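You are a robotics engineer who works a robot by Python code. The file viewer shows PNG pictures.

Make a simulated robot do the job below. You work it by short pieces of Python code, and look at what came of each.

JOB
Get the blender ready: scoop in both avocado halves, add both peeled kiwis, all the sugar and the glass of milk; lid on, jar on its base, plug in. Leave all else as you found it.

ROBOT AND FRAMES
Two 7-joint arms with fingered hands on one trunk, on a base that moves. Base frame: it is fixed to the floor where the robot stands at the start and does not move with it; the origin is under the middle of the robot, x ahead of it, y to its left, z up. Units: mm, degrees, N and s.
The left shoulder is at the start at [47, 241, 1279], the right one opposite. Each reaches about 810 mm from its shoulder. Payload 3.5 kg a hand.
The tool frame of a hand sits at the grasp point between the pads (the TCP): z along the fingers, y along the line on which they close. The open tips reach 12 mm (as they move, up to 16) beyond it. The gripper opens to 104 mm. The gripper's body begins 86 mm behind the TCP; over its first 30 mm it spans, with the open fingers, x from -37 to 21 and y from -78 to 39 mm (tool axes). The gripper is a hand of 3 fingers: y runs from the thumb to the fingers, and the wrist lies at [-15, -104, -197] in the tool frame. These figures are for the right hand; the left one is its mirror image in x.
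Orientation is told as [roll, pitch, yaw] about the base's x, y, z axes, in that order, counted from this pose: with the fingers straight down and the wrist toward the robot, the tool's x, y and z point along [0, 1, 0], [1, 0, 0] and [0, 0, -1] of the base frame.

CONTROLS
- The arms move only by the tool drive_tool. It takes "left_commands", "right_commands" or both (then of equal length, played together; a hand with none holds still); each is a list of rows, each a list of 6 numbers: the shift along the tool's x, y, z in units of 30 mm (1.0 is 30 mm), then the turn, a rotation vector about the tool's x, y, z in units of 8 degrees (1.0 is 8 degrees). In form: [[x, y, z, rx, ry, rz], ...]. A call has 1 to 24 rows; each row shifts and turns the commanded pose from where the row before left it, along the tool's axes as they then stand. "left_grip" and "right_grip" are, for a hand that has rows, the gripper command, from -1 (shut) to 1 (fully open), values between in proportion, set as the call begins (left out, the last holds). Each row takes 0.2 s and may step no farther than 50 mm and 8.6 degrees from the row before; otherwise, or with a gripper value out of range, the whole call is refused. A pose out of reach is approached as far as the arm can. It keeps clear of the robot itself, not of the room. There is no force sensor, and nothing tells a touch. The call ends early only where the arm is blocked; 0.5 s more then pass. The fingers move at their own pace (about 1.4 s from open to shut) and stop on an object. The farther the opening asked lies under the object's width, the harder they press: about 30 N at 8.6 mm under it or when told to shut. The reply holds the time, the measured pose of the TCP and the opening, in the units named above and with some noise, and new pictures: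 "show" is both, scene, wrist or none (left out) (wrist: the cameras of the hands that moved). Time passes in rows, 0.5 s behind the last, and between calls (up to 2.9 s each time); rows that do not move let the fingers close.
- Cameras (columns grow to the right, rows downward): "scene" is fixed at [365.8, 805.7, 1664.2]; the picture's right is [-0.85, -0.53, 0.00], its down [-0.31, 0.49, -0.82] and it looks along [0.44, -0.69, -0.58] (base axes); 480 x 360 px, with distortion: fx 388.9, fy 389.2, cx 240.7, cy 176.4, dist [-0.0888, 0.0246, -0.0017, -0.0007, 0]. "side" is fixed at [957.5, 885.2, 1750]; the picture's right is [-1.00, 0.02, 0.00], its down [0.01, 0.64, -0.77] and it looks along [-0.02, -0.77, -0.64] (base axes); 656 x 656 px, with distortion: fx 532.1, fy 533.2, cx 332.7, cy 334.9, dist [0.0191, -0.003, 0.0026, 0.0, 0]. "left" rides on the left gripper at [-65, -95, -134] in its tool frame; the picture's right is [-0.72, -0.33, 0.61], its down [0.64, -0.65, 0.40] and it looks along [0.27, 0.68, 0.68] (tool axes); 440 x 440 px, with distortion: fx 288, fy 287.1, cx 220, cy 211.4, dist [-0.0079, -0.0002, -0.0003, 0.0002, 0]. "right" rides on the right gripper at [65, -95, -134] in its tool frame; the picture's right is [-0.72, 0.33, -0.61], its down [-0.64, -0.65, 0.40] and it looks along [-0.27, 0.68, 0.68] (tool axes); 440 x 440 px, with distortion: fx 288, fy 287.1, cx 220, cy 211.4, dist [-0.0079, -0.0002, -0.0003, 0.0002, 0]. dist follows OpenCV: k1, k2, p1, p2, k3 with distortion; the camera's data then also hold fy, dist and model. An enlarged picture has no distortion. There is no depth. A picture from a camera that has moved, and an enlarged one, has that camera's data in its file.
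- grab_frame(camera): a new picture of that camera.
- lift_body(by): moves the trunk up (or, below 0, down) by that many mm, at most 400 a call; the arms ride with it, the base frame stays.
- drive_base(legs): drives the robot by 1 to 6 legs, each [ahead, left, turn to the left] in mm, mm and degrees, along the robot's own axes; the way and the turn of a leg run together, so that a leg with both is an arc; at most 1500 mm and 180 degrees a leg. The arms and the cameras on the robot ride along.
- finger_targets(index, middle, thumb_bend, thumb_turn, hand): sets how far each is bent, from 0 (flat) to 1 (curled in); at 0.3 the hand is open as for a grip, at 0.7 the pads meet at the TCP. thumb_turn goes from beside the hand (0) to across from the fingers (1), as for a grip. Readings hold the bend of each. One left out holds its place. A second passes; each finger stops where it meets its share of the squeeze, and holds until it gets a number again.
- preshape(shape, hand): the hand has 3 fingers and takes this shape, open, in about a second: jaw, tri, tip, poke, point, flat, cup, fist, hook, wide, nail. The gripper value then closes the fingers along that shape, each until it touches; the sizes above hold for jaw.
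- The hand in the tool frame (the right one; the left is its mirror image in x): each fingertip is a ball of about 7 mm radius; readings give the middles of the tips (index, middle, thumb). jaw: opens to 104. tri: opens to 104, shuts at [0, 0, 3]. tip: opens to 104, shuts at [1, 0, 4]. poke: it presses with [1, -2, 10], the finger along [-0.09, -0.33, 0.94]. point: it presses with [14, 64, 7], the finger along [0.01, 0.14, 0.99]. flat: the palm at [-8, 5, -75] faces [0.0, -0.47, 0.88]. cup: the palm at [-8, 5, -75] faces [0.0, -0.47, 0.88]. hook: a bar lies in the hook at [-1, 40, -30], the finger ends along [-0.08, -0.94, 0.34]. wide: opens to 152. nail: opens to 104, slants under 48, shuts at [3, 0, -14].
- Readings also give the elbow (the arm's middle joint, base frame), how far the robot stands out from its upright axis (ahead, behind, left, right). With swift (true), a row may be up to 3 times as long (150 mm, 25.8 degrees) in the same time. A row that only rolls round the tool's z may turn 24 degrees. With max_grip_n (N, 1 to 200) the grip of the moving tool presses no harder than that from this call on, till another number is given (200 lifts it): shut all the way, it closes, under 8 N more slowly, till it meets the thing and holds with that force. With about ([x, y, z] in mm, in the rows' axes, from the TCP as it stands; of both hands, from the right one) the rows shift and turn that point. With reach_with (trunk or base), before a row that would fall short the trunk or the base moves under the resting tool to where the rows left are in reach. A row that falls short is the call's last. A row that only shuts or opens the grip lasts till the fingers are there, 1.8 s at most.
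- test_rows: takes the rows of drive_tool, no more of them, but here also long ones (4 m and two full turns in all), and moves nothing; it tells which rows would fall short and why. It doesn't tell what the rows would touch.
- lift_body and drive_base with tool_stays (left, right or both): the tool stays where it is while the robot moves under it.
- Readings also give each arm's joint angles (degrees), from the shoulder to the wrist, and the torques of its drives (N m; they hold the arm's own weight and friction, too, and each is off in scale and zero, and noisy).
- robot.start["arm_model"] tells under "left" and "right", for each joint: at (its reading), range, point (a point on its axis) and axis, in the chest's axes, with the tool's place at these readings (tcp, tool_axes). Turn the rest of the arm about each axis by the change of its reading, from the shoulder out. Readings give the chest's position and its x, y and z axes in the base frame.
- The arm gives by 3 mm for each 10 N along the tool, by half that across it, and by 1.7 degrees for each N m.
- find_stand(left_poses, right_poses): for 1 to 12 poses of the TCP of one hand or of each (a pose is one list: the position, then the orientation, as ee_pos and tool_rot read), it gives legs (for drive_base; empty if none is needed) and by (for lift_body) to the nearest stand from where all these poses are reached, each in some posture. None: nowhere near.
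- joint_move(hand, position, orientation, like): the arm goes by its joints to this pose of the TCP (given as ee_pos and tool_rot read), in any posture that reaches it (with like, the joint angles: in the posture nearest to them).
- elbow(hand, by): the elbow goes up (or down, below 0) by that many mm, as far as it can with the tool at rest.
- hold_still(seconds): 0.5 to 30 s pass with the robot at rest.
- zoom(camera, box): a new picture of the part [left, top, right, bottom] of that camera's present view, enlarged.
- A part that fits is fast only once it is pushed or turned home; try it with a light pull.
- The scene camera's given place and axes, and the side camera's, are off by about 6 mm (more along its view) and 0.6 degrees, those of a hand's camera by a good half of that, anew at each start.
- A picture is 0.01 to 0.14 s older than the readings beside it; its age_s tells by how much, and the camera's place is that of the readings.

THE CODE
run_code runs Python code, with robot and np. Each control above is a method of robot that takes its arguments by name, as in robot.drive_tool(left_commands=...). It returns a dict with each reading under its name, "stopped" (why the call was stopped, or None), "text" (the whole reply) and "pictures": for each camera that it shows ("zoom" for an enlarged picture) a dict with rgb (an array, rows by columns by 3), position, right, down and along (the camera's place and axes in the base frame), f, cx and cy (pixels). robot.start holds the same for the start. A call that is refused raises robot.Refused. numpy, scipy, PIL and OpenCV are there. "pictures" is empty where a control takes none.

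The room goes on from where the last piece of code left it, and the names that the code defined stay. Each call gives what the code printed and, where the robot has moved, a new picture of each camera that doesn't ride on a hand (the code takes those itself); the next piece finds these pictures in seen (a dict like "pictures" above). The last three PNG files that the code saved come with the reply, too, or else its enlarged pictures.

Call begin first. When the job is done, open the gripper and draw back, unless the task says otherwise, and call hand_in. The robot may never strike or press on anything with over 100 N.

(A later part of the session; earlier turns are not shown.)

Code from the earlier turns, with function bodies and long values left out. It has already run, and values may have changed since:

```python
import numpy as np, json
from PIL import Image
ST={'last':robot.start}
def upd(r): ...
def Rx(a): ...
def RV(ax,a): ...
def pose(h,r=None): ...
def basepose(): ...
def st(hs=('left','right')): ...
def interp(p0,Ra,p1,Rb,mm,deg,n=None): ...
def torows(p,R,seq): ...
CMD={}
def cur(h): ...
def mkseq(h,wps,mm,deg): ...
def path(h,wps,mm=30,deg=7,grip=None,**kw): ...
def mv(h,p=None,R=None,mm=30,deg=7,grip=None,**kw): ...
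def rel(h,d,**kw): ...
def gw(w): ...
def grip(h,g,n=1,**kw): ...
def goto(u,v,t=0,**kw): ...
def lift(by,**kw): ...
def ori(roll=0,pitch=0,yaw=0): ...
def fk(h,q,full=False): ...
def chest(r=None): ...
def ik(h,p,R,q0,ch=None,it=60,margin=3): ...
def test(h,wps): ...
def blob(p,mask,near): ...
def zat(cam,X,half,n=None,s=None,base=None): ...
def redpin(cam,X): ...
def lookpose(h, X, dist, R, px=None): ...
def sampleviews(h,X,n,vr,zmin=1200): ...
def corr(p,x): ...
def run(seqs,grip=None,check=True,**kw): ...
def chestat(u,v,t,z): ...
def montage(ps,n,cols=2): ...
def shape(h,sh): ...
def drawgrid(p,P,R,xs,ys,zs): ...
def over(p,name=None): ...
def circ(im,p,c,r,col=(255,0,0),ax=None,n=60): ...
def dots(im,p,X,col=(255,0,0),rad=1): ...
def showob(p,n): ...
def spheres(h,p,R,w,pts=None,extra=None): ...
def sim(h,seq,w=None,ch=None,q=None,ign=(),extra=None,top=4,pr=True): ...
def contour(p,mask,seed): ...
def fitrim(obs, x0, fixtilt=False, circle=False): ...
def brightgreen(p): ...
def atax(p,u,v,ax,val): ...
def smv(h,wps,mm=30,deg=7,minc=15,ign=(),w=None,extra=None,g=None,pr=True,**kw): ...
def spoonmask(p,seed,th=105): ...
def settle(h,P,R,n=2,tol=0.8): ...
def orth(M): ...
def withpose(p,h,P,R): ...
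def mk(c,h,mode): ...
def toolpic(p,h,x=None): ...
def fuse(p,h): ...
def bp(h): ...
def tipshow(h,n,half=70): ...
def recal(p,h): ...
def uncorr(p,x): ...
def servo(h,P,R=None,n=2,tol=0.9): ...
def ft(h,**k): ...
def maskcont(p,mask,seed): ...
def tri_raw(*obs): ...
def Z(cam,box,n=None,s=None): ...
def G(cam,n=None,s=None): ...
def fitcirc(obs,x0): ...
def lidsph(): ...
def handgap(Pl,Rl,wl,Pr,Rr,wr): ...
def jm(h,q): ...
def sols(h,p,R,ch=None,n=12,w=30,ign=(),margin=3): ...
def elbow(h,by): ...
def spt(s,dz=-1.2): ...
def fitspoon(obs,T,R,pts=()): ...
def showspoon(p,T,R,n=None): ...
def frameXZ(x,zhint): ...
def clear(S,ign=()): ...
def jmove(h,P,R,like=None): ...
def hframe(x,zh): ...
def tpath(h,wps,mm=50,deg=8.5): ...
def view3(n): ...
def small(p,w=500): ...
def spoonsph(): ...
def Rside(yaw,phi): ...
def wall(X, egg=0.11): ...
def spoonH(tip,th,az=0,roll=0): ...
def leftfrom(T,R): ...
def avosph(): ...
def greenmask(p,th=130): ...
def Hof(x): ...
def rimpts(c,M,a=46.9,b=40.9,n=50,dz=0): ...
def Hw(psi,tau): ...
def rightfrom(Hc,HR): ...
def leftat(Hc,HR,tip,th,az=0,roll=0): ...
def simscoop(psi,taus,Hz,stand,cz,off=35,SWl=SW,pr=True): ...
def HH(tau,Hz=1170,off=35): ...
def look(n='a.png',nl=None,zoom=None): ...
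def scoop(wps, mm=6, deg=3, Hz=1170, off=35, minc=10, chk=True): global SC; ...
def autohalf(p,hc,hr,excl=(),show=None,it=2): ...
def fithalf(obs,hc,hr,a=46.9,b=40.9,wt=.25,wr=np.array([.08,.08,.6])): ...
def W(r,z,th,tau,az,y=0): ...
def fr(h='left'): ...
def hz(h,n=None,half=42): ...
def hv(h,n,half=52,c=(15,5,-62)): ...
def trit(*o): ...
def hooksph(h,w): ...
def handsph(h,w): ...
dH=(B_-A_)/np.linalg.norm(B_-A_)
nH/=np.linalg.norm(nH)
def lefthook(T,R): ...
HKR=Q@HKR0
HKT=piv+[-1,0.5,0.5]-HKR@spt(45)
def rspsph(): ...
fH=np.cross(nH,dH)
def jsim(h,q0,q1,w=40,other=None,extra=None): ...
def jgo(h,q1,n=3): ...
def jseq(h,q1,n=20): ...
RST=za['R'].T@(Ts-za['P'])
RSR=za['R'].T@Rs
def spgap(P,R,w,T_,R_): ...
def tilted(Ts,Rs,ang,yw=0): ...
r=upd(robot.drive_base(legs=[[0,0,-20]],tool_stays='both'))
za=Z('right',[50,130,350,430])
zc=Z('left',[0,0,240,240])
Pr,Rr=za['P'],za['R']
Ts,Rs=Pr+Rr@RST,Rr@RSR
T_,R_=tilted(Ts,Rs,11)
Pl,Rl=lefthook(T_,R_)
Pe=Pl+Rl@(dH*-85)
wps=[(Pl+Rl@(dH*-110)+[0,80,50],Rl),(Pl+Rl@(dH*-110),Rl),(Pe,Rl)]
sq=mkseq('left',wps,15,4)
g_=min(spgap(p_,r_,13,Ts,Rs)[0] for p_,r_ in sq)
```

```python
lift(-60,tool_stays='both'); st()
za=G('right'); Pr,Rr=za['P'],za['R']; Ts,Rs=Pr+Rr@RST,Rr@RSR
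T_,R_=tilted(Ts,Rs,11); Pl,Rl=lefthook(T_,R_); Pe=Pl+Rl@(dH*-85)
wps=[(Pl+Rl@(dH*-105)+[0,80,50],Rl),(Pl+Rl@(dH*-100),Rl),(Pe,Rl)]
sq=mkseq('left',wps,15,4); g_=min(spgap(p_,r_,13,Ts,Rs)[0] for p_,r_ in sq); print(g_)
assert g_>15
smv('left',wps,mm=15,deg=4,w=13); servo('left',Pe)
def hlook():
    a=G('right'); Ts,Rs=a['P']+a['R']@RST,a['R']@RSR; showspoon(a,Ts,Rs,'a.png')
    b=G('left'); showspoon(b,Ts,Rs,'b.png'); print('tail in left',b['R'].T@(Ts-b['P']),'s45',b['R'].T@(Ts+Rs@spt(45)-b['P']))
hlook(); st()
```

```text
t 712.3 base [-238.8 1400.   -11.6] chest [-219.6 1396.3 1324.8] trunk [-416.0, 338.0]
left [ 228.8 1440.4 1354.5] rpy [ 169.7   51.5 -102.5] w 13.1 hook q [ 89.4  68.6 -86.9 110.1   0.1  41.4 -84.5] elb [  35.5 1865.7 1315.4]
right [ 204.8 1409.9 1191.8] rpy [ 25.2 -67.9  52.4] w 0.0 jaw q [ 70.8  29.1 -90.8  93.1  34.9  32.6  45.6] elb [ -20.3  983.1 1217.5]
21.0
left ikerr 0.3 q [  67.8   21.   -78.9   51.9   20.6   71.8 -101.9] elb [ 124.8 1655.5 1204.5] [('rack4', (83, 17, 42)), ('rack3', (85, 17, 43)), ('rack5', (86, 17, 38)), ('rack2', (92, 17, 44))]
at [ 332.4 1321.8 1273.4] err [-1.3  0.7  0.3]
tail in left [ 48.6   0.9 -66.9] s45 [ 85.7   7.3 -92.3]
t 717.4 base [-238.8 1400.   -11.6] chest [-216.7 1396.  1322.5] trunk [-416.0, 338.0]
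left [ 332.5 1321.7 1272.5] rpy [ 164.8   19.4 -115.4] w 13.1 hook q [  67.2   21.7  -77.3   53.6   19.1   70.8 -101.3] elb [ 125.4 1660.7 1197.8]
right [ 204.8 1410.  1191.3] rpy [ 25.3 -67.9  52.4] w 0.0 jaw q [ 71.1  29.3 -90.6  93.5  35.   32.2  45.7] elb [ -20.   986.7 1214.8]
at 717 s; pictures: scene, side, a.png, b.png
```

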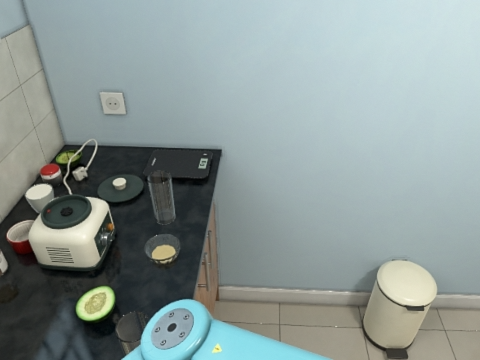

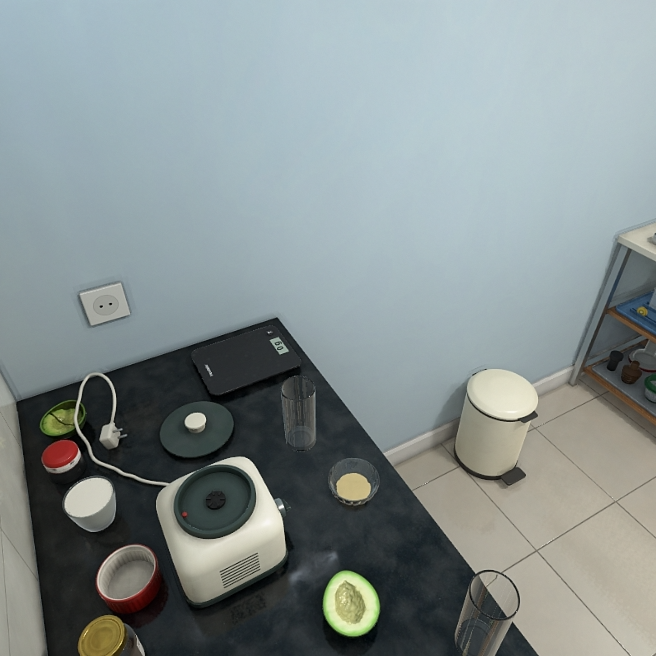

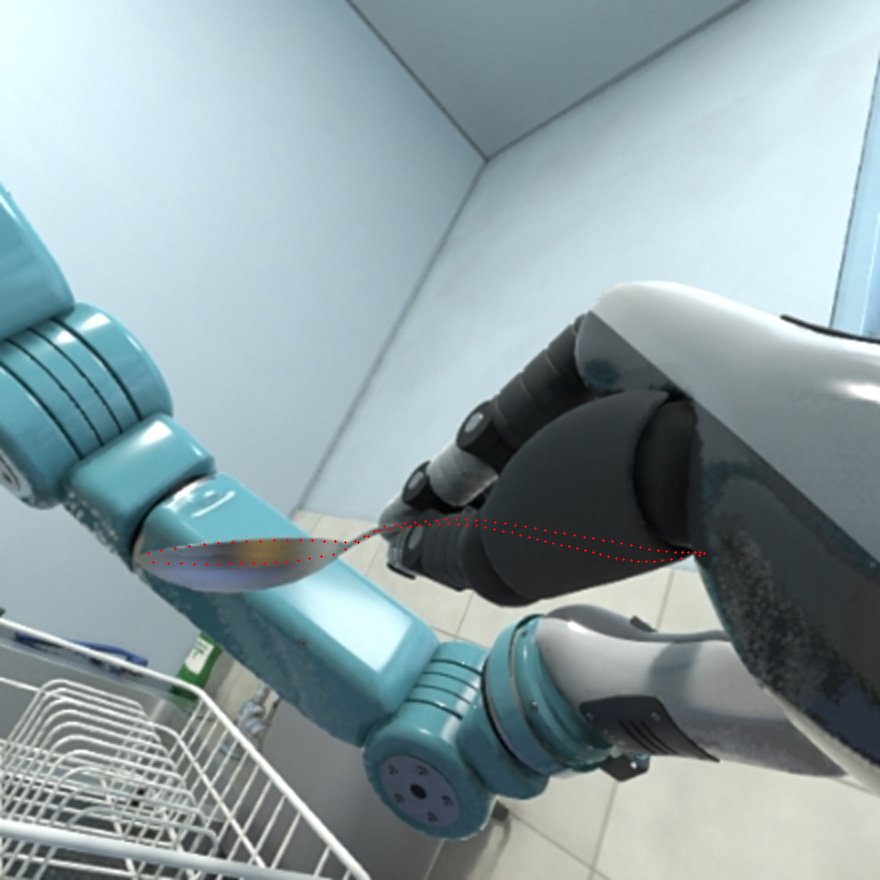

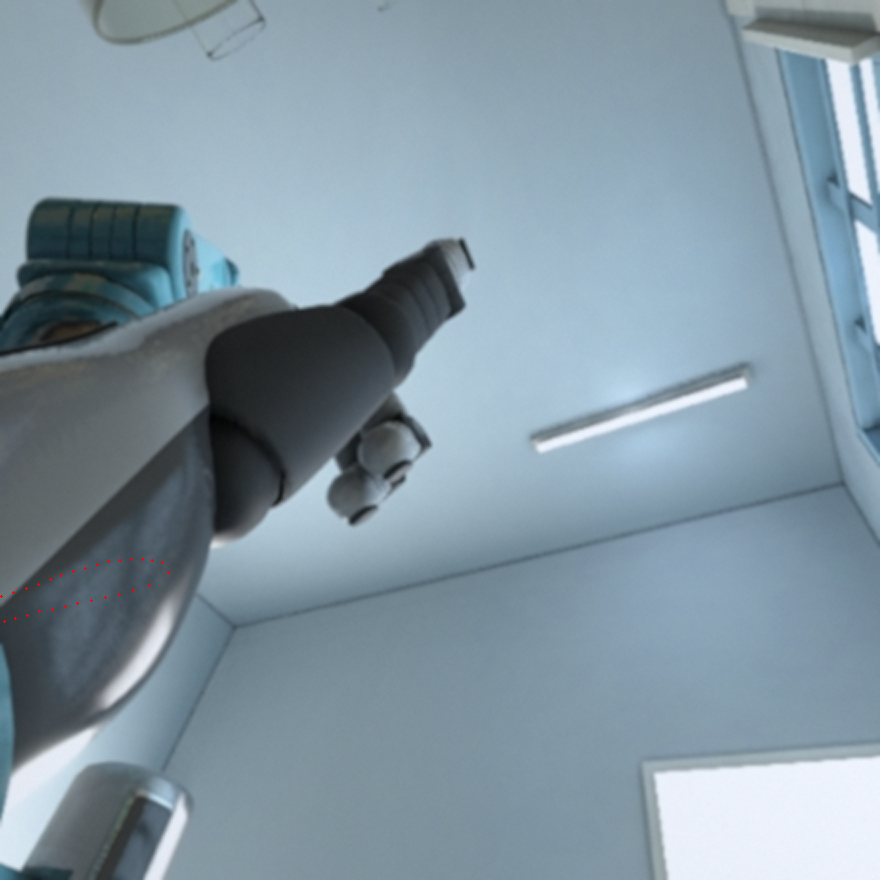

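```python
OFL=cur('left')[0]-bp('left')[0]; print(OFL)
way=[]
for d in(-70,-55,-40,-28,-16,-8,0):
    c=[(min(spgap(Pl+Rl@(dH*d+nH*n_),Rl,16,Ts,Rs)[0],9),-abs(n_),n_) for n_ in(0,2,4,6,8)]; g_,_,n_=max(c)
    P_=Pl+Rl@(dH*d+nH*n_); print(d,n_,g_,handgap(P_,Rl,16,Pr,Rr,2)); way.append((P_+OFL,Rl))
grip('left',-0.2,n=2); fr()
smv('left',way[:5],mm=6,w=16); hlook()
```

```text
[ 0.5 -0.2 -0.1]
-70 0 9 (58.5, (np.int64(12), np.int64(33)))
-55 0 9 (44.9, (np.int64(12), np.int64(33)))
-40 4 9 (30.8, (np.int64(12), np.int64(33)))
-28 4 8.4 (20.7, (np.int64(13), np.int64(33)))
-16 6 5.4 (10.1, (np.int64(13), np.int64(33)))
-8 4 5.3 (3.8, (np.int64(13), np.int64(33)))
0 2 5.8 (-1.6, (np.int64(13), np.int64(33)))
15.9 [[-6.8, 9.1, -37.5], [9.8, 9.9, -32.8], [-48.8, 48.6, -42.4]] [0.84, 0.82, 0.76, 0.13]
left ikerr 0.2 q [  61.    35.2  -75.7   80.6   20.7   59.6 -108.3] elb [ 102.4 1731.2 1188.2] [('rack3', (70, 13, 42)), ('rack2', (73, 13, 42)), ('rack4', (73, 11, 38)), ('rack1', (79, 13, 43))]
tail in left [-16.1  -2.5 -51.1] s45 [ 21.    3.9 -76.6]
at 721 s; pictures: scene, side, a.png, b.png
```

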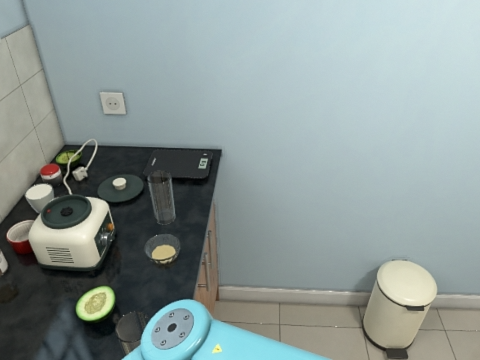

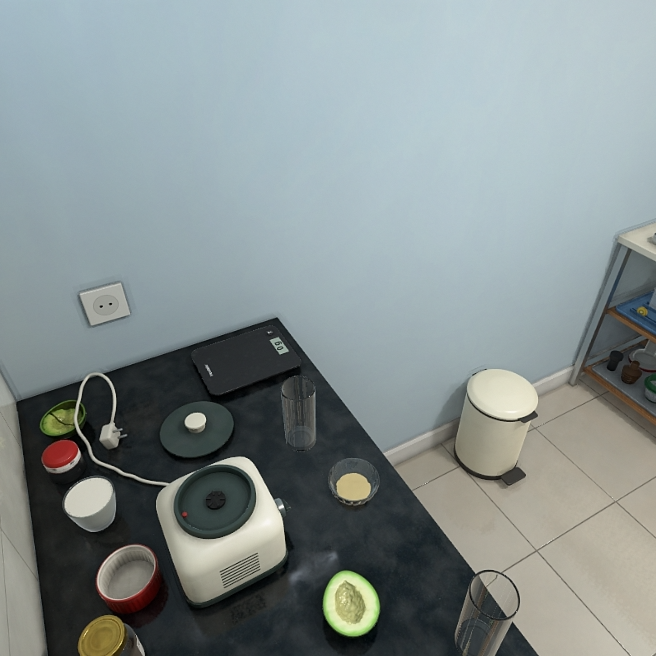

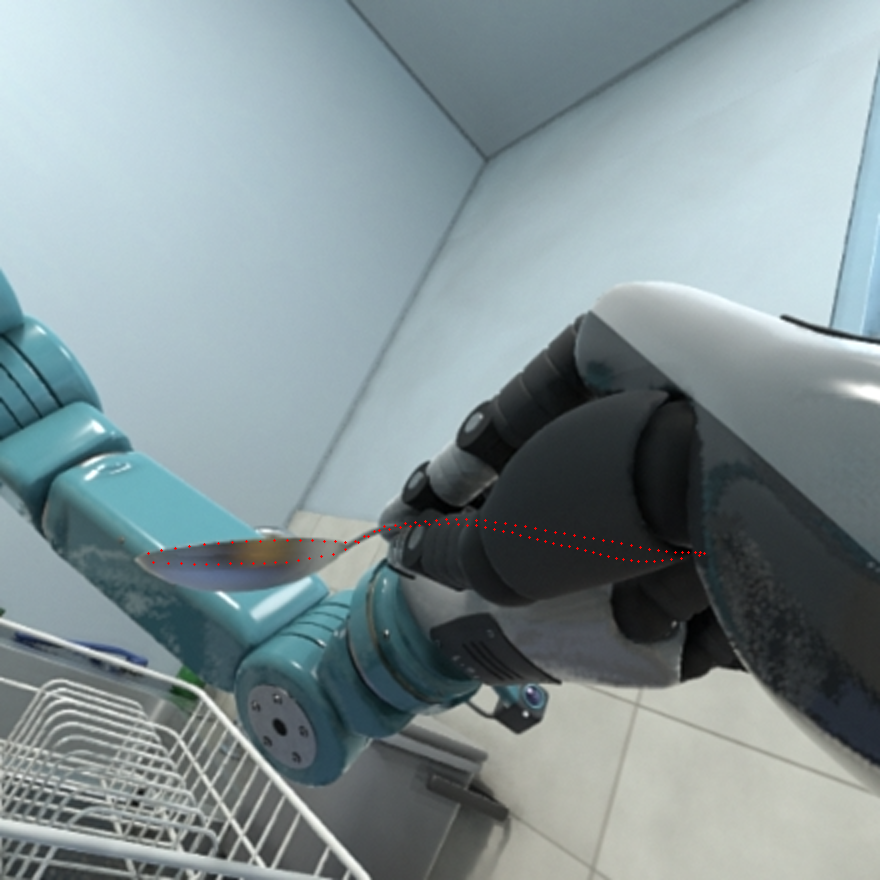

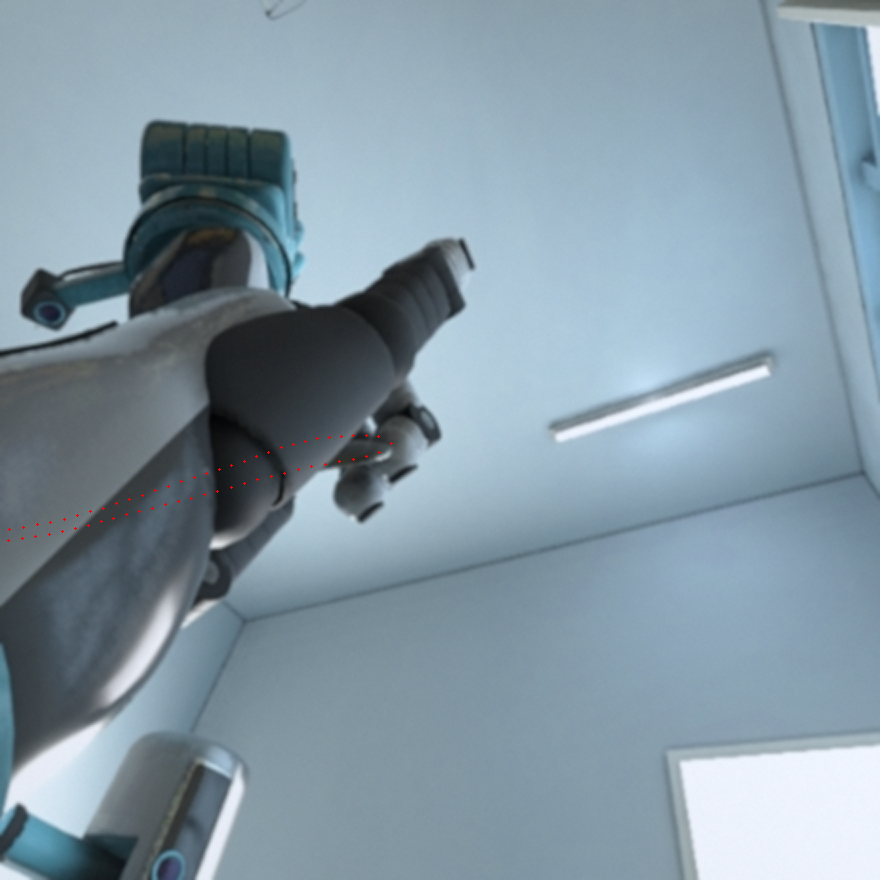

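```python
sh=Rl@(-fH*2.0)
smv('left',[(way[5][0]+sh,Rl)],mm=4,w=12,g=-0.4); grip('left',-0.45,n=2)
smv('left',[(way[6][0]+sh+Rl@(nH*0.5),Rl)],mm=3,w=11); fr(); fr('right')
BL=[110,150,270,310]
p0=Z('left',BL); q0_=Z('right',[50,130,350,430])
grip('left',-1,n=12,max_grip_n=200); fr(); p1=Z('left',BL); q1_=Z('right',[50,130,350,430])
upd(robot.hold_still(seconds=2)); fr(); p2=Z('left',BL); q2_=Z('right',[50,130,350,430])
Image.fromarray(np.vstack([np.hstack([small(p,560) for p in(p0,p1,p2)]),np.hstack([small(p,560) for p in(q0_,q1_,q2_)])])).save('a.png')
```

```text
left ikerr 0.0 q [  60.8   36.6  -76.4   82.7   21.6   59.3 -109.5] elb [  99.6 1738.2 1187.7] [('rack3', (66, 2, 42)), ('rack2', (68, 2, 42)), ('rack4', (70, 2, 38)), ('rack1', (75, 2, 43))]
left ikerr 0.0 q [  59.8   37.7  -76.2   84.7   21.5   58.6 -110.3] elb [  95.9 1743.9 1185.7] [('rack3', (63, 2, 38)), ('rack2', (65, 2, 42)), ('rack4', (68, 2, 38)), ('rack1', (72, 2, 43))]
11.5 [[-7.7, 5.7, -41.8], [9.4, 7.2, -39.2], [-48.8, 48.6, -42.4]] [0.87, 0.85, 0.74, 0.13]
0.0 [[4.9, -0.3, 2.5], [-11.9, 4.6, 3.0], [-2.0, -3.8, 2.9]] [0.71, 0.71, 0.7, 1.0]
0.2 [[-8.6, 0.3, -64.6], [10.2, -1.8, -67.8], [-49.6, 48.4, -41.4]] [1.0, 1.0, 0.75, 0.13]
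0.2 [[-8.6, 0.3, -64.6], [10.2, -1.8, -67.8], [-49.6, 48.4, -41.4]] [1.0, 1.0, 0.75, 0.13]
at 729 s; pictures: scene, side, a.png
```

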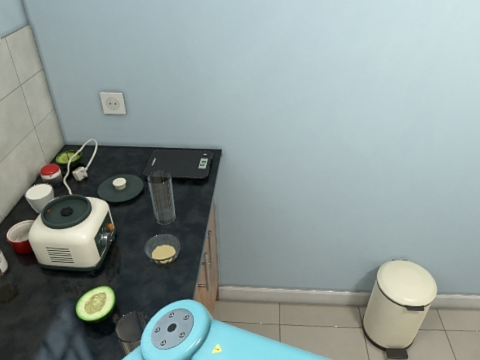

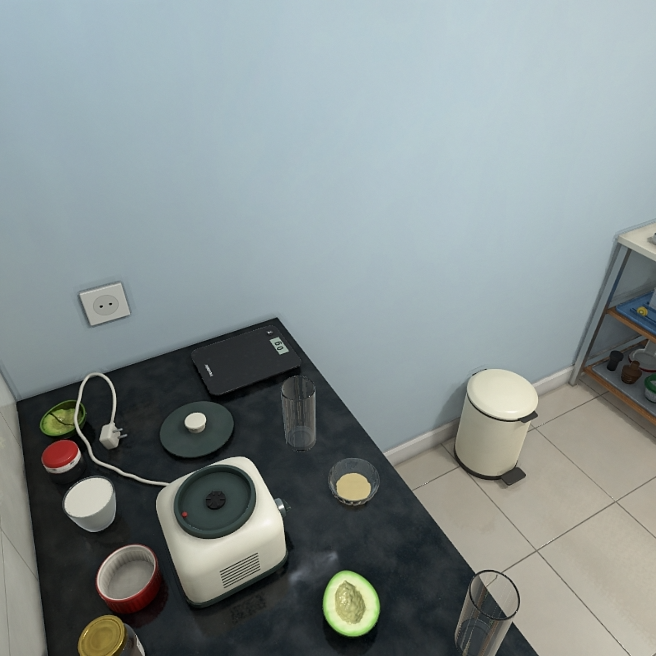

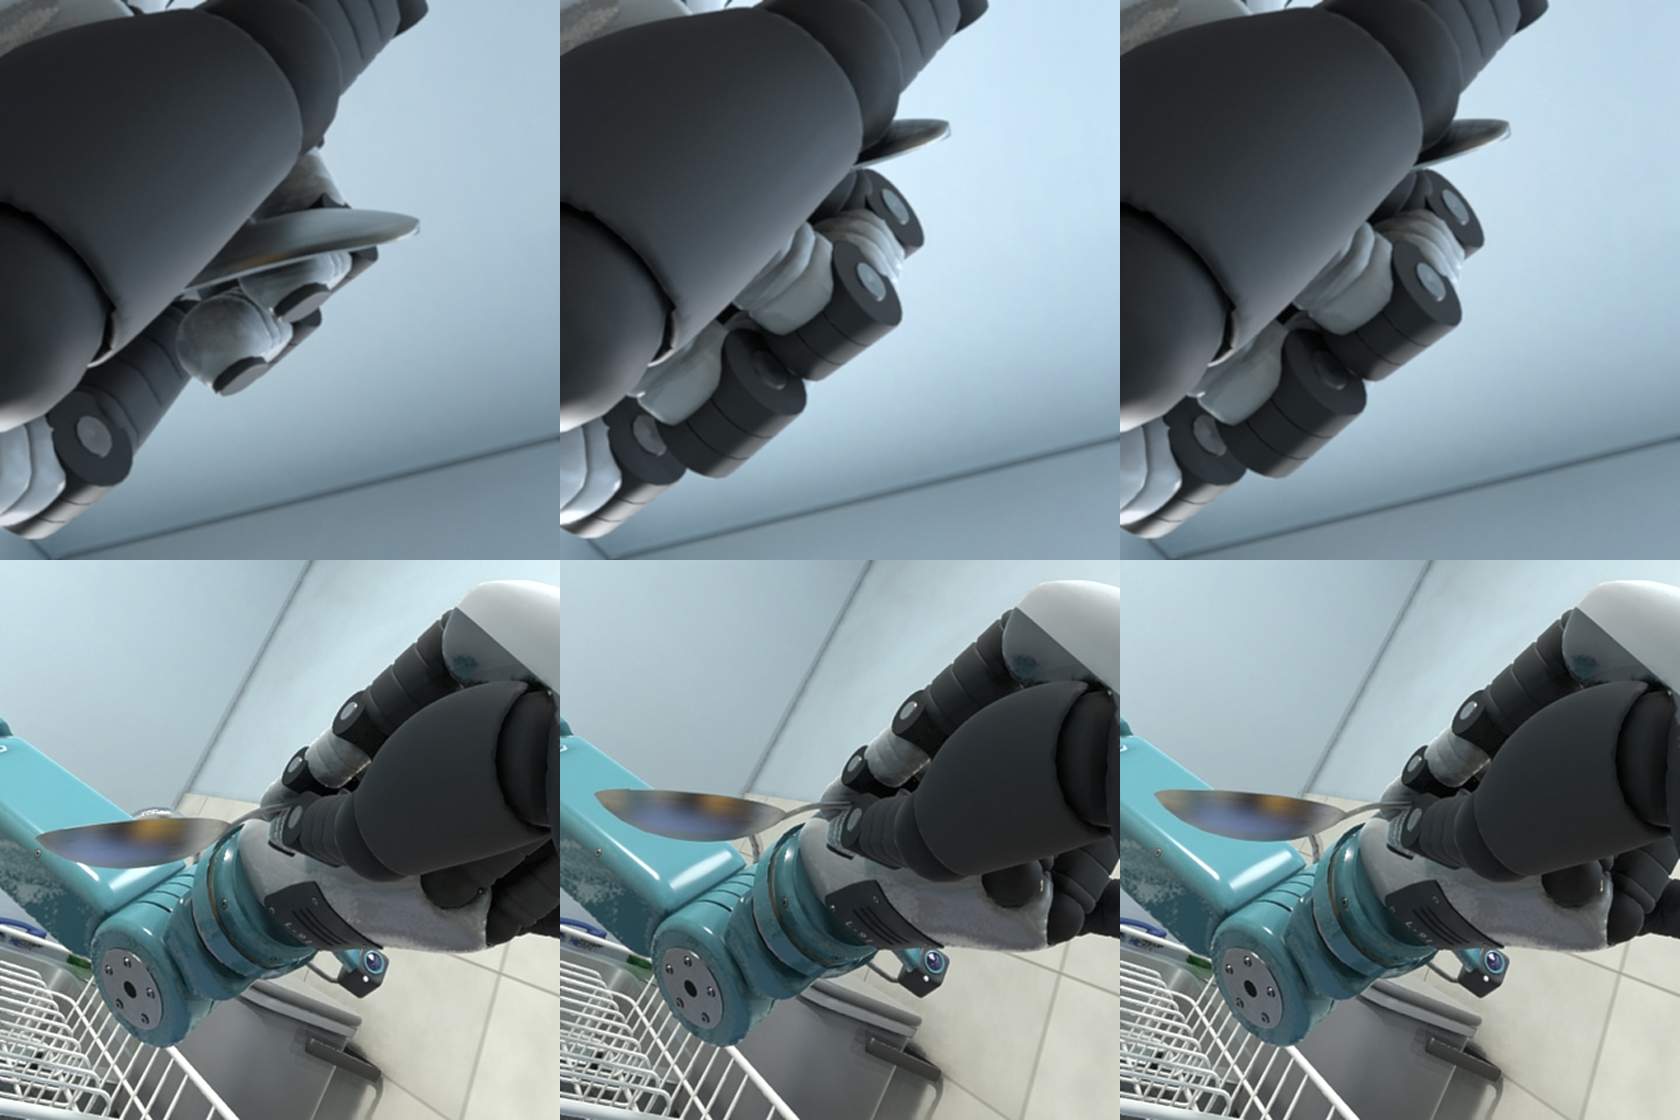

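```python
za=Z('right',[50,130,350,430],'a.png'); zb=Z('left',[150,150,250,250],'b.png'); fr('right'); print(ST['last']['left_joint torques'],ST['last']['right_joint torques'])
```

```text
0.0 [[6.0, 0.1, 2.9], [-11.9, 4.6, 3.0], [-2.4, -5.4, 3.3]] [0.71, 0.71, 0.7, 1.0]
[12.26, 2.05, 4.99, 1.86, 0.36, 0.42, -0.17] [11.91, -0.53, 7.47, 0.77, 0.33, 0.94, 0.09]
at 729 s; pictures: a.png, b.png
```

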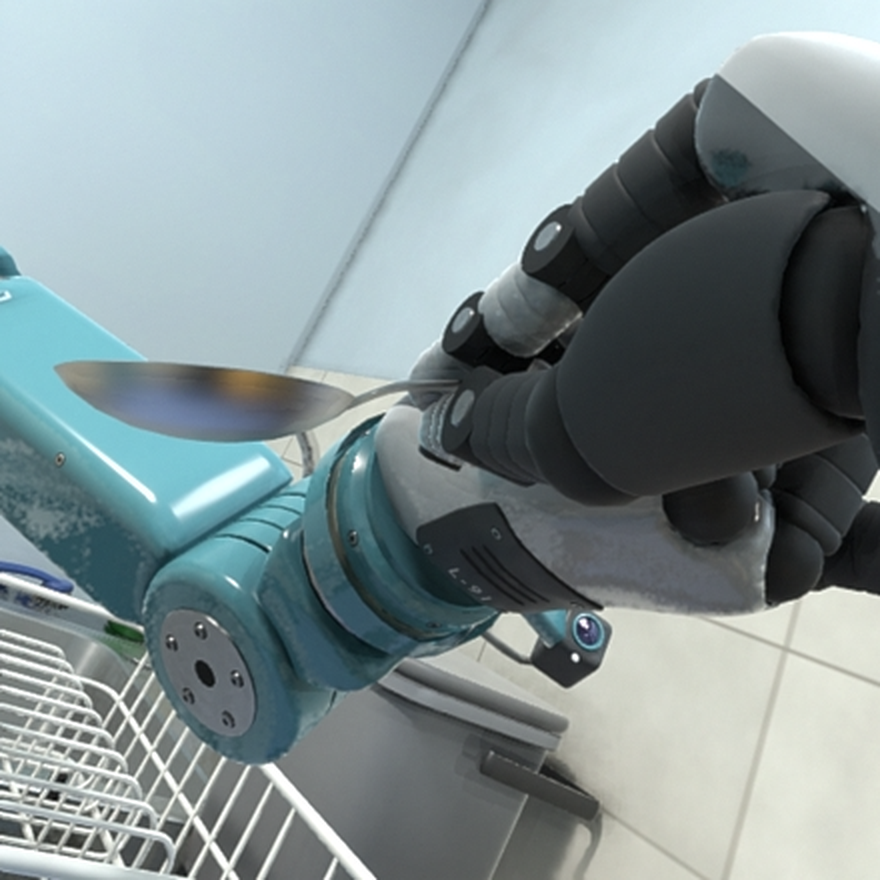

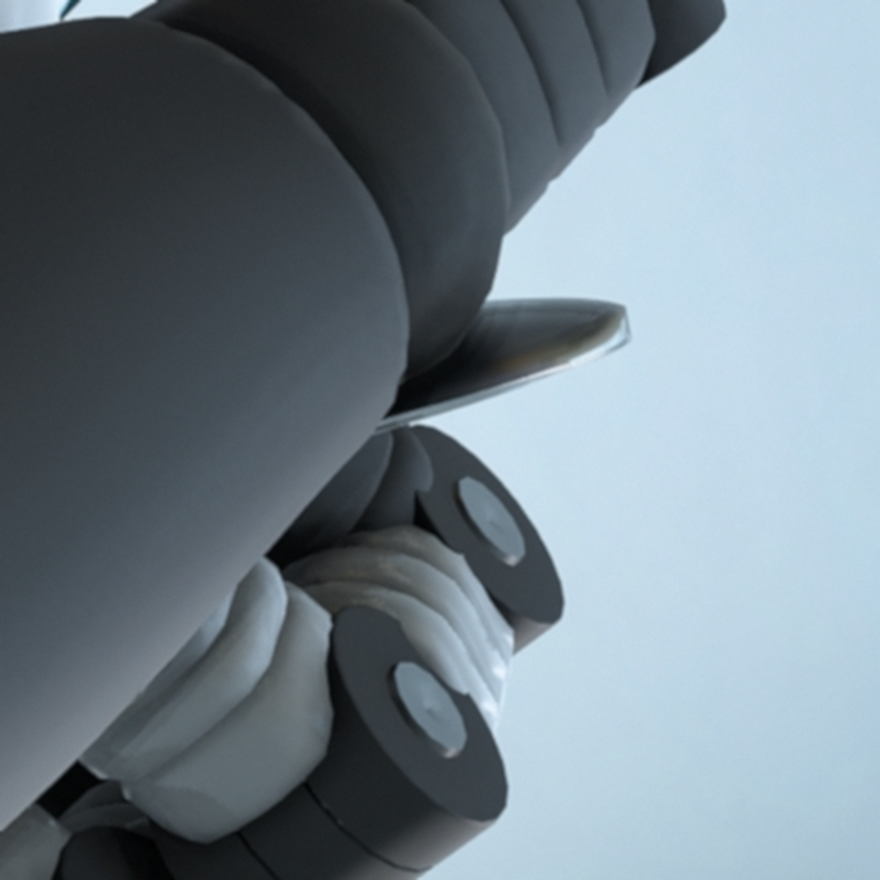

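```python
Pa=np.array([(120,360),(200,365),(280,376),(340,389),(385,390),(430,382)],float)
Pb=np.array([(500,300),(580,299),(570,365),(470,402),(390,428)],float)
T_,R_=tilted(za['P']+za['R']@RST,za['R']@RSR,11)
T2,R2,e=fitspoon([(za,Pa),(zb,Pb)],T_,R_,pts=[(za,167.5,54,367),(zb,0,629,325)]); print(e)
print('in right',za['R'].T@(T2+R2@spt(92)-za['P']))
for s in(0,13,30,45,60,70,167.5): print(s,zb['R'].T@(T2+R2@spt(s)-zb['P']),HKT+HKR@spt(s))
print(zb['R'].T@R2,HKR)
showspoon(za,T2,R2,'a.png'); showspoon(zb,T2,R2,'b.png');
```

```text
0.14682229324512486
in right [  1.5  -2.5 -10.1]
0 [-37.7  -3.1 -56.9] [-38.5   1.6 -53.4]
13 [-26.9  -0.5 -63.6] [-27.4   3.  -60. ]
30 [-11.4   2.1 -70.6] [-11.7   3.9 -67. ]
45 [  3.    3.9 -75.9] [  2.9   4.  -72.1]
60 [ 17.4   5.7 -81.2] [ 17.4   4.2 -77.4]
70 [ 26.9   6.9 -84.8] [ 27.    4.4 -80.9]
167.5 [ 105.1   28.9 -138.8] [ 107.5   17.2 -134.6]
[[ 0.8  0.   0.6]
 [ 0.2  0.9 -0.4]
 [-0.5  0.4  0.7]] [[ 0.8  0.1  0.5]
 [ 0.1  0.9 -0.4]
 [-0.5  0.4  0.7]]
at 729 s; pictures: a.png, b.png
```

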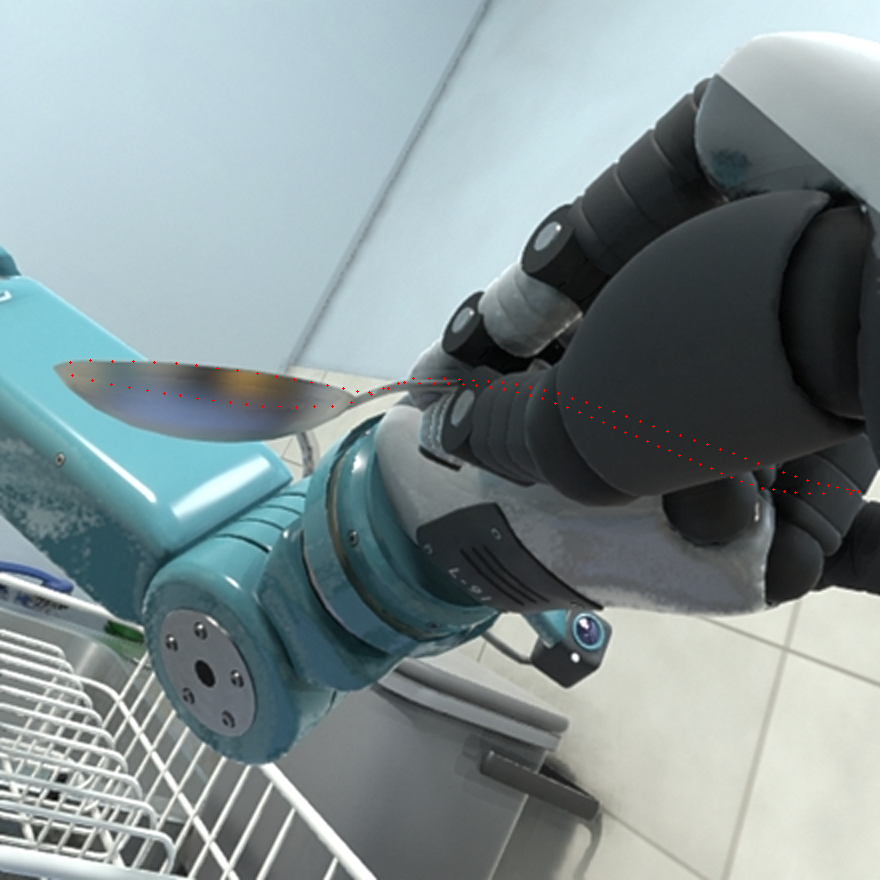

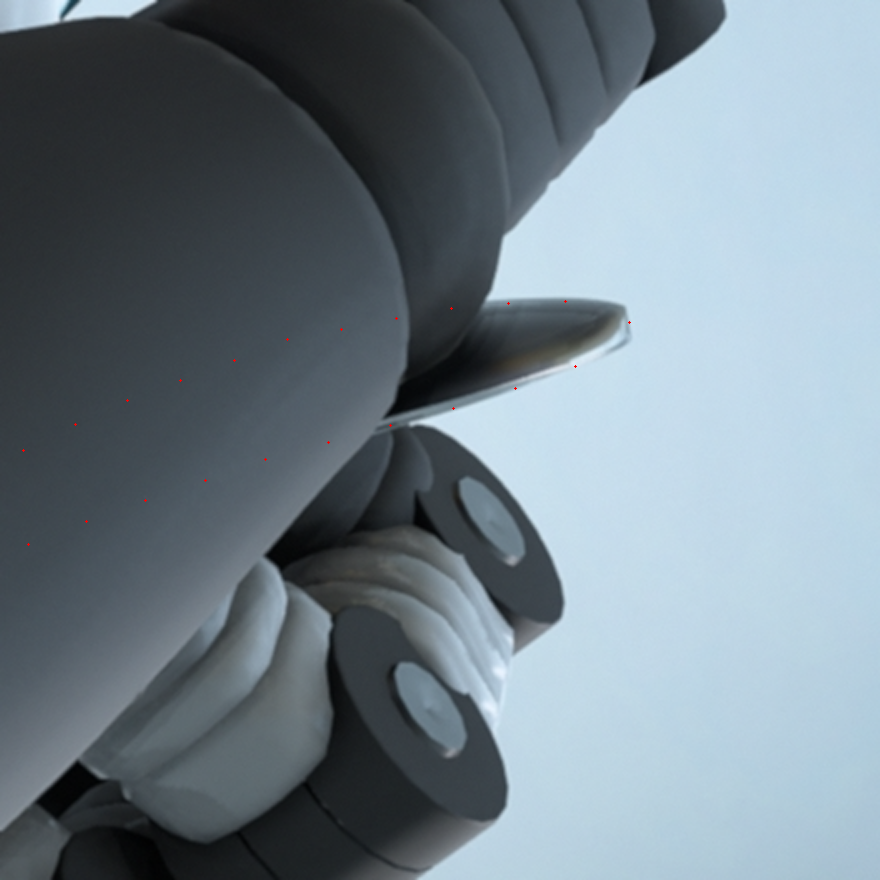

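```python
HKT,HKR=zb['R'].T@(T2-zb['P']),zb['R'].T@R2
grip('right',gw(9),n=5); fr('right'); fr()
upd(robot.hold_still(seconds=1))
za=Z('right',[50,130,350,430]); zb=Z('left',[150,150,250,250]); Ts,Rs=zb['P']+zb['R']@HKT,zb['R']@HKR
showspoon(za,Ts,Rs,'a.png'); showspoon(zb,Ts,Rs,'b.png');
```

```text
10.0 [[5.8, 12.0, 4.3], [-10.8, 11.8, 3.1], [-0.1, -12.2, 3.6]] [0.66, 0.67, 0.65, 1.0]
0.2 [[-8.6, 0.3, -64.6], [10.2, -1.8, -67.8], [-49.6, 48.5, -42.4]] [1.0, 1.0, 0.75, 0.13]
at 732 s; pictures: scene, side, a.png, b.png
```

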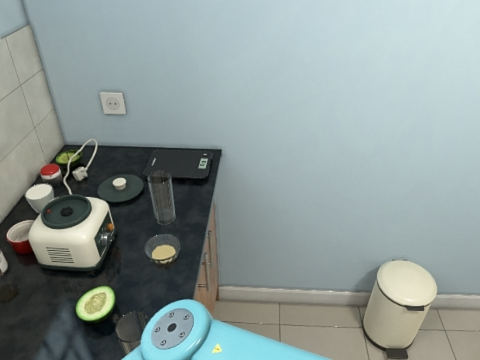

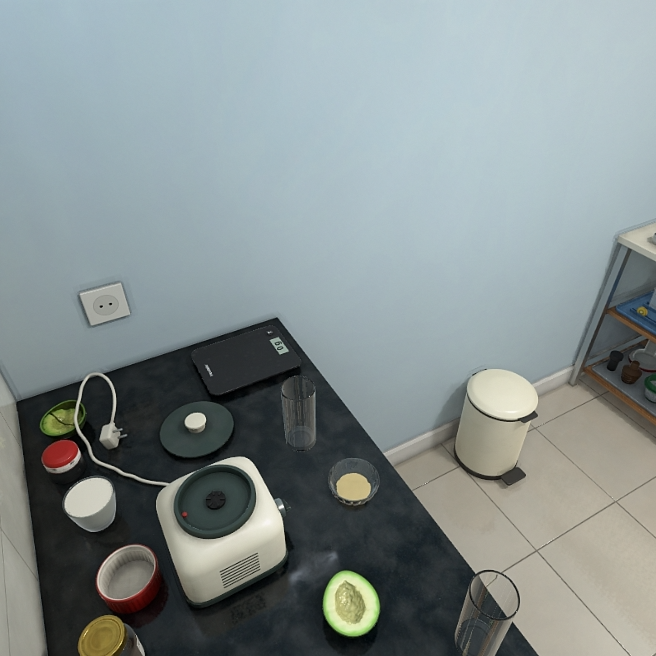

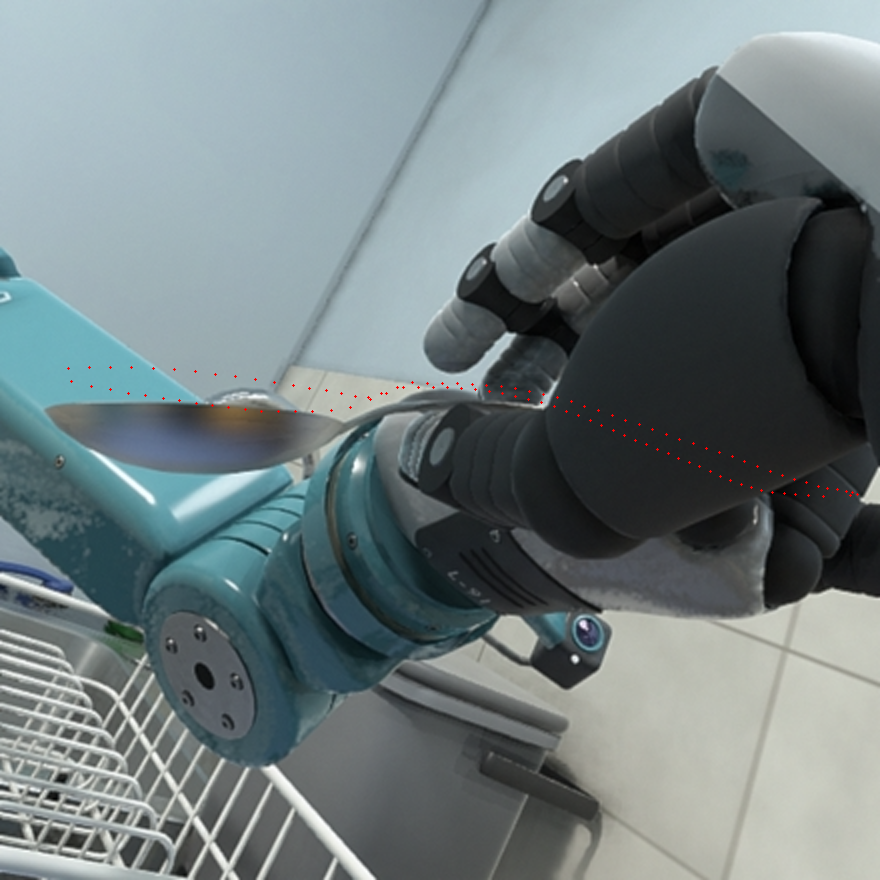

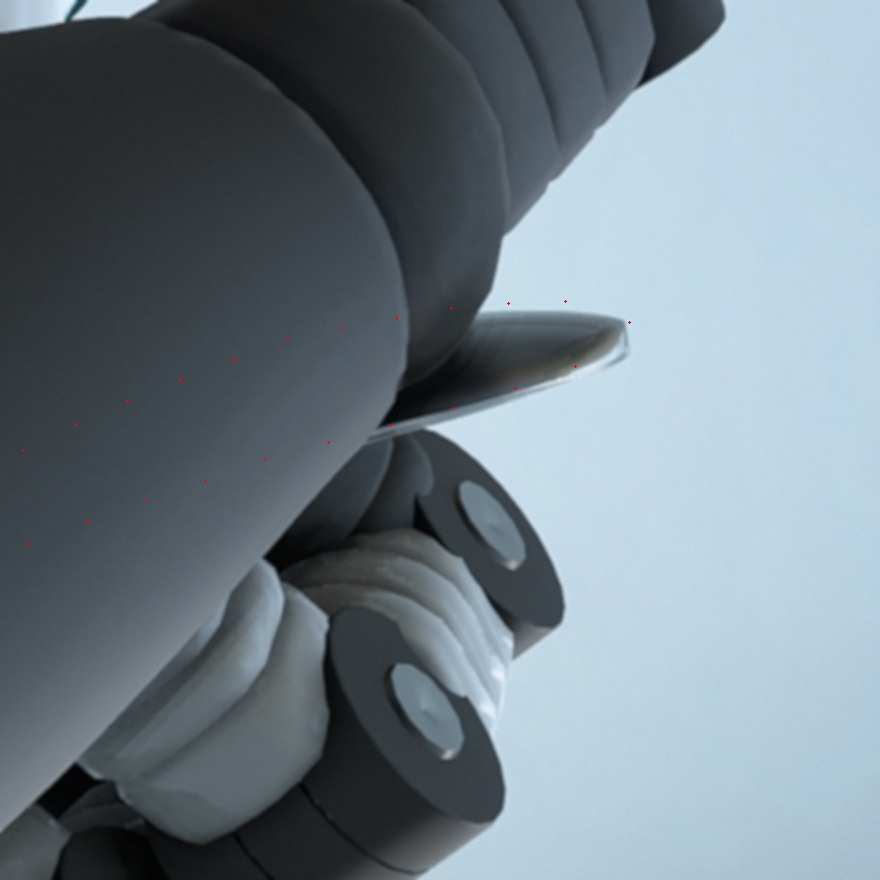

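```python
ims=[]
for w in(16,24):
    grip('right',gw(w),n=5); fr('right')
    za=Z('right',[50,130,350,430]); zb=Z('left',[150,150,250,250])
    ims+=[small(showspoon(za,Ts,Rs),640),small(showspoon(zb,Ts,Rs),640)]
Image.fromarray(np.vstack([np.hstack(ims[:2]),np.hstack(ims[2:])])).save('a.png'); fr()
```

```text
17.3 [[6.4, 15.6, 2.9], [-10.8, 14.9, 3.3], [0.4, -14.5, 2.7]] [0.65, 0.64, 0.63, 1.0]
25.5 [[7.1, 18.9, 3.1], [-10.5, 19.1, 3.7], [-0.5, -20.2, 2.4]] [0.62, 0.61, 0.6, 1.0]
0.2 [[-8.6, 0.3, -64.6], [10.2, -1.8, -67.8], [-49.6, 48.5, -42.4]] [1.0, 1.0, 0.75, 0.13]
at 735 s; pictures: scene, side, a.png
```

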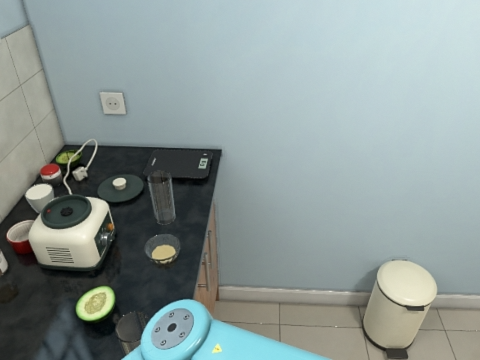

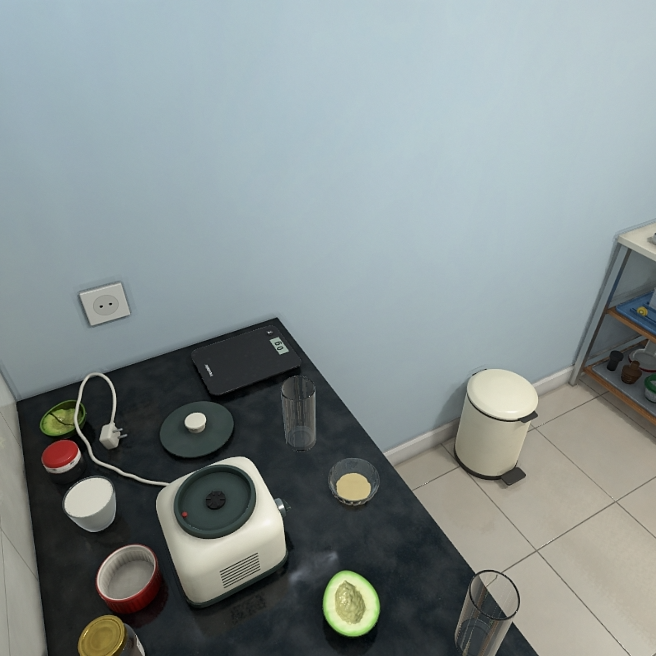

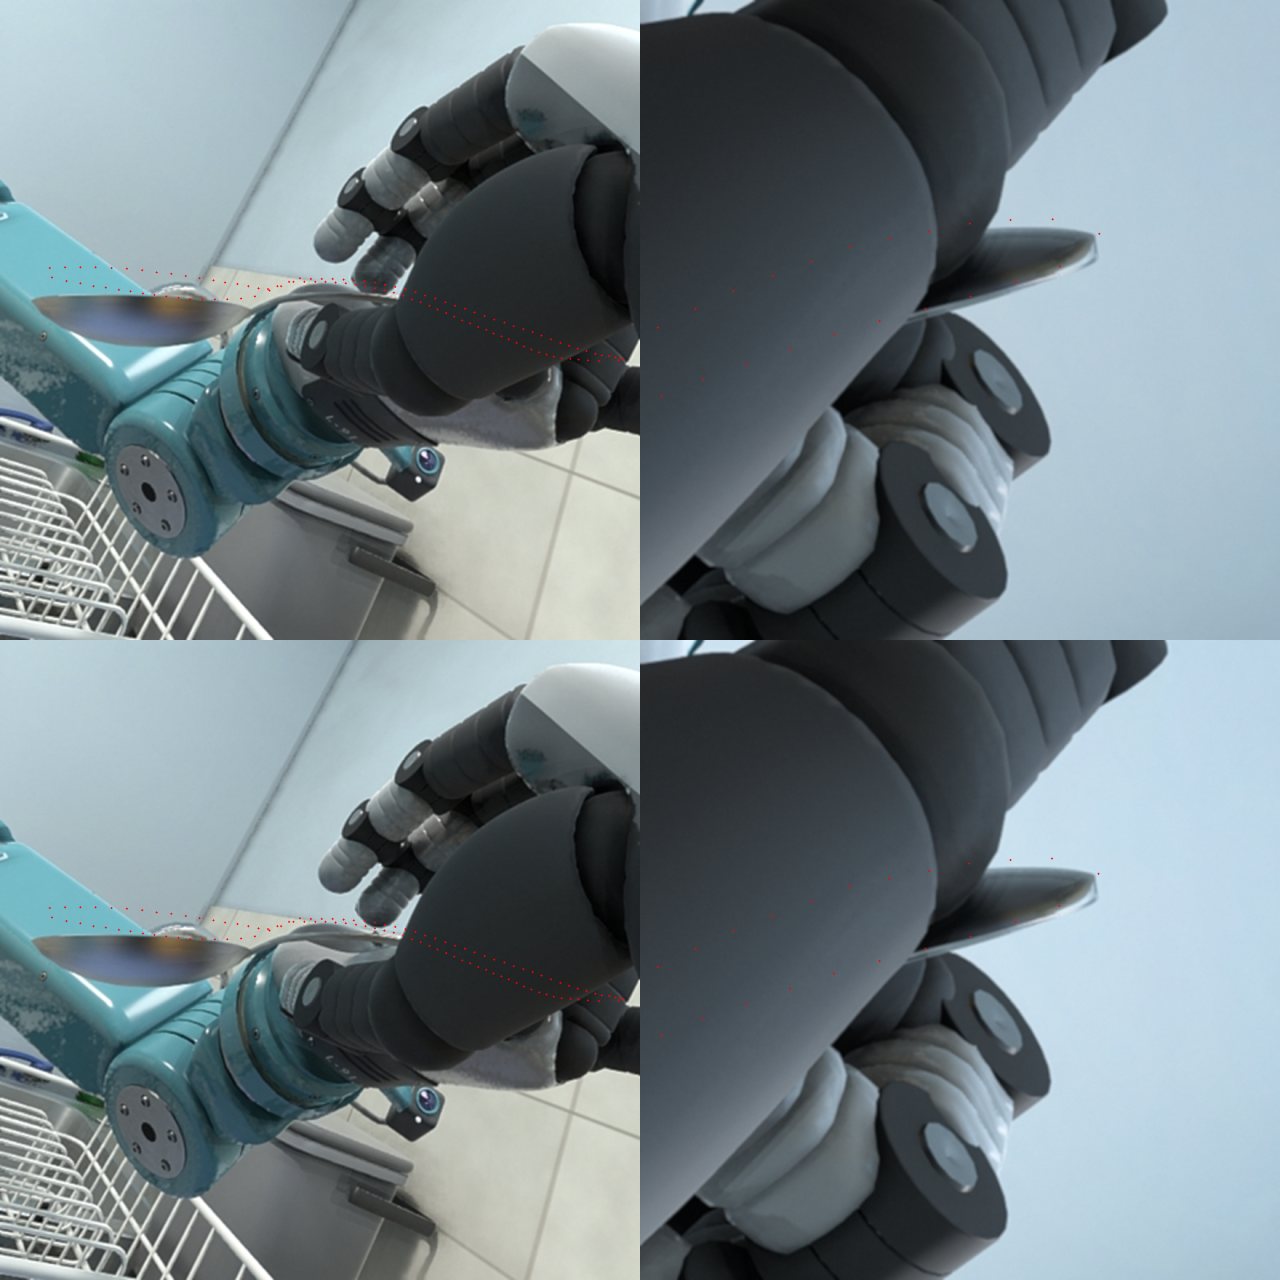

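```python
p,R=cur('right'); lat=Rs[:,1]*np.sign(Rs[:,1]@(-R[:,2])); print(lat,R.T@lat)
grip('right',gw(34),n=3)
smv('right',[(p+lat*15+Rs[:,0]*8,R),(p+lat*45+Rs[:,0]*45,R)],mm=6,w=34)
a=G('right','a.png'); Pl,Rl=bp('left'); X_=Pl+Rl@[10,5,-70]; print(Rl.T@(a['position']-X_))
za=zat('right',Pl+Rl@[40,10,-90],90,'b.png'); st()
```

```text
[-0.4 -0.9  0.1] [ 0.1 -0.3 -1. ]
right ikerr 0.1 q [ 65.7  39.4 -89.3 107.3  35.3  29.9  40. ] elb [ -59.5  946.3 1205. ] [('jar', (53, 0, 38)), ('jhandle', (87, 0, 36)), ('spout', (118, 0, 38)), ('kbowl', (161, 3, 38))]
[116.9 217.1 -18.1]
t 738.5 base [-238.8 1400.   -11.6] chest [-216.9 1396.  1321.3] trunk [-416.0, 338.0]
left [ 256.3 1356.3 1269.1] rpy [ 164.8   19.4 -115.4] w 0.2 hook q [  59.9   37.6  -76.1   84.3   21.2   59.  -109.9] elb [  95.4 1743.2 1186.5]
right [ 147.4 1381.8 1179.6] rpy [ 25.2 -67.9  52.4] w 31.2 jaw q [ 65.5  39.4 -88.9 107.3  34.7  29.6  40.5] elb [ -64.1  946.6 1202.1]
at 738 s; pictures: scene, side, a.png, b.png
```

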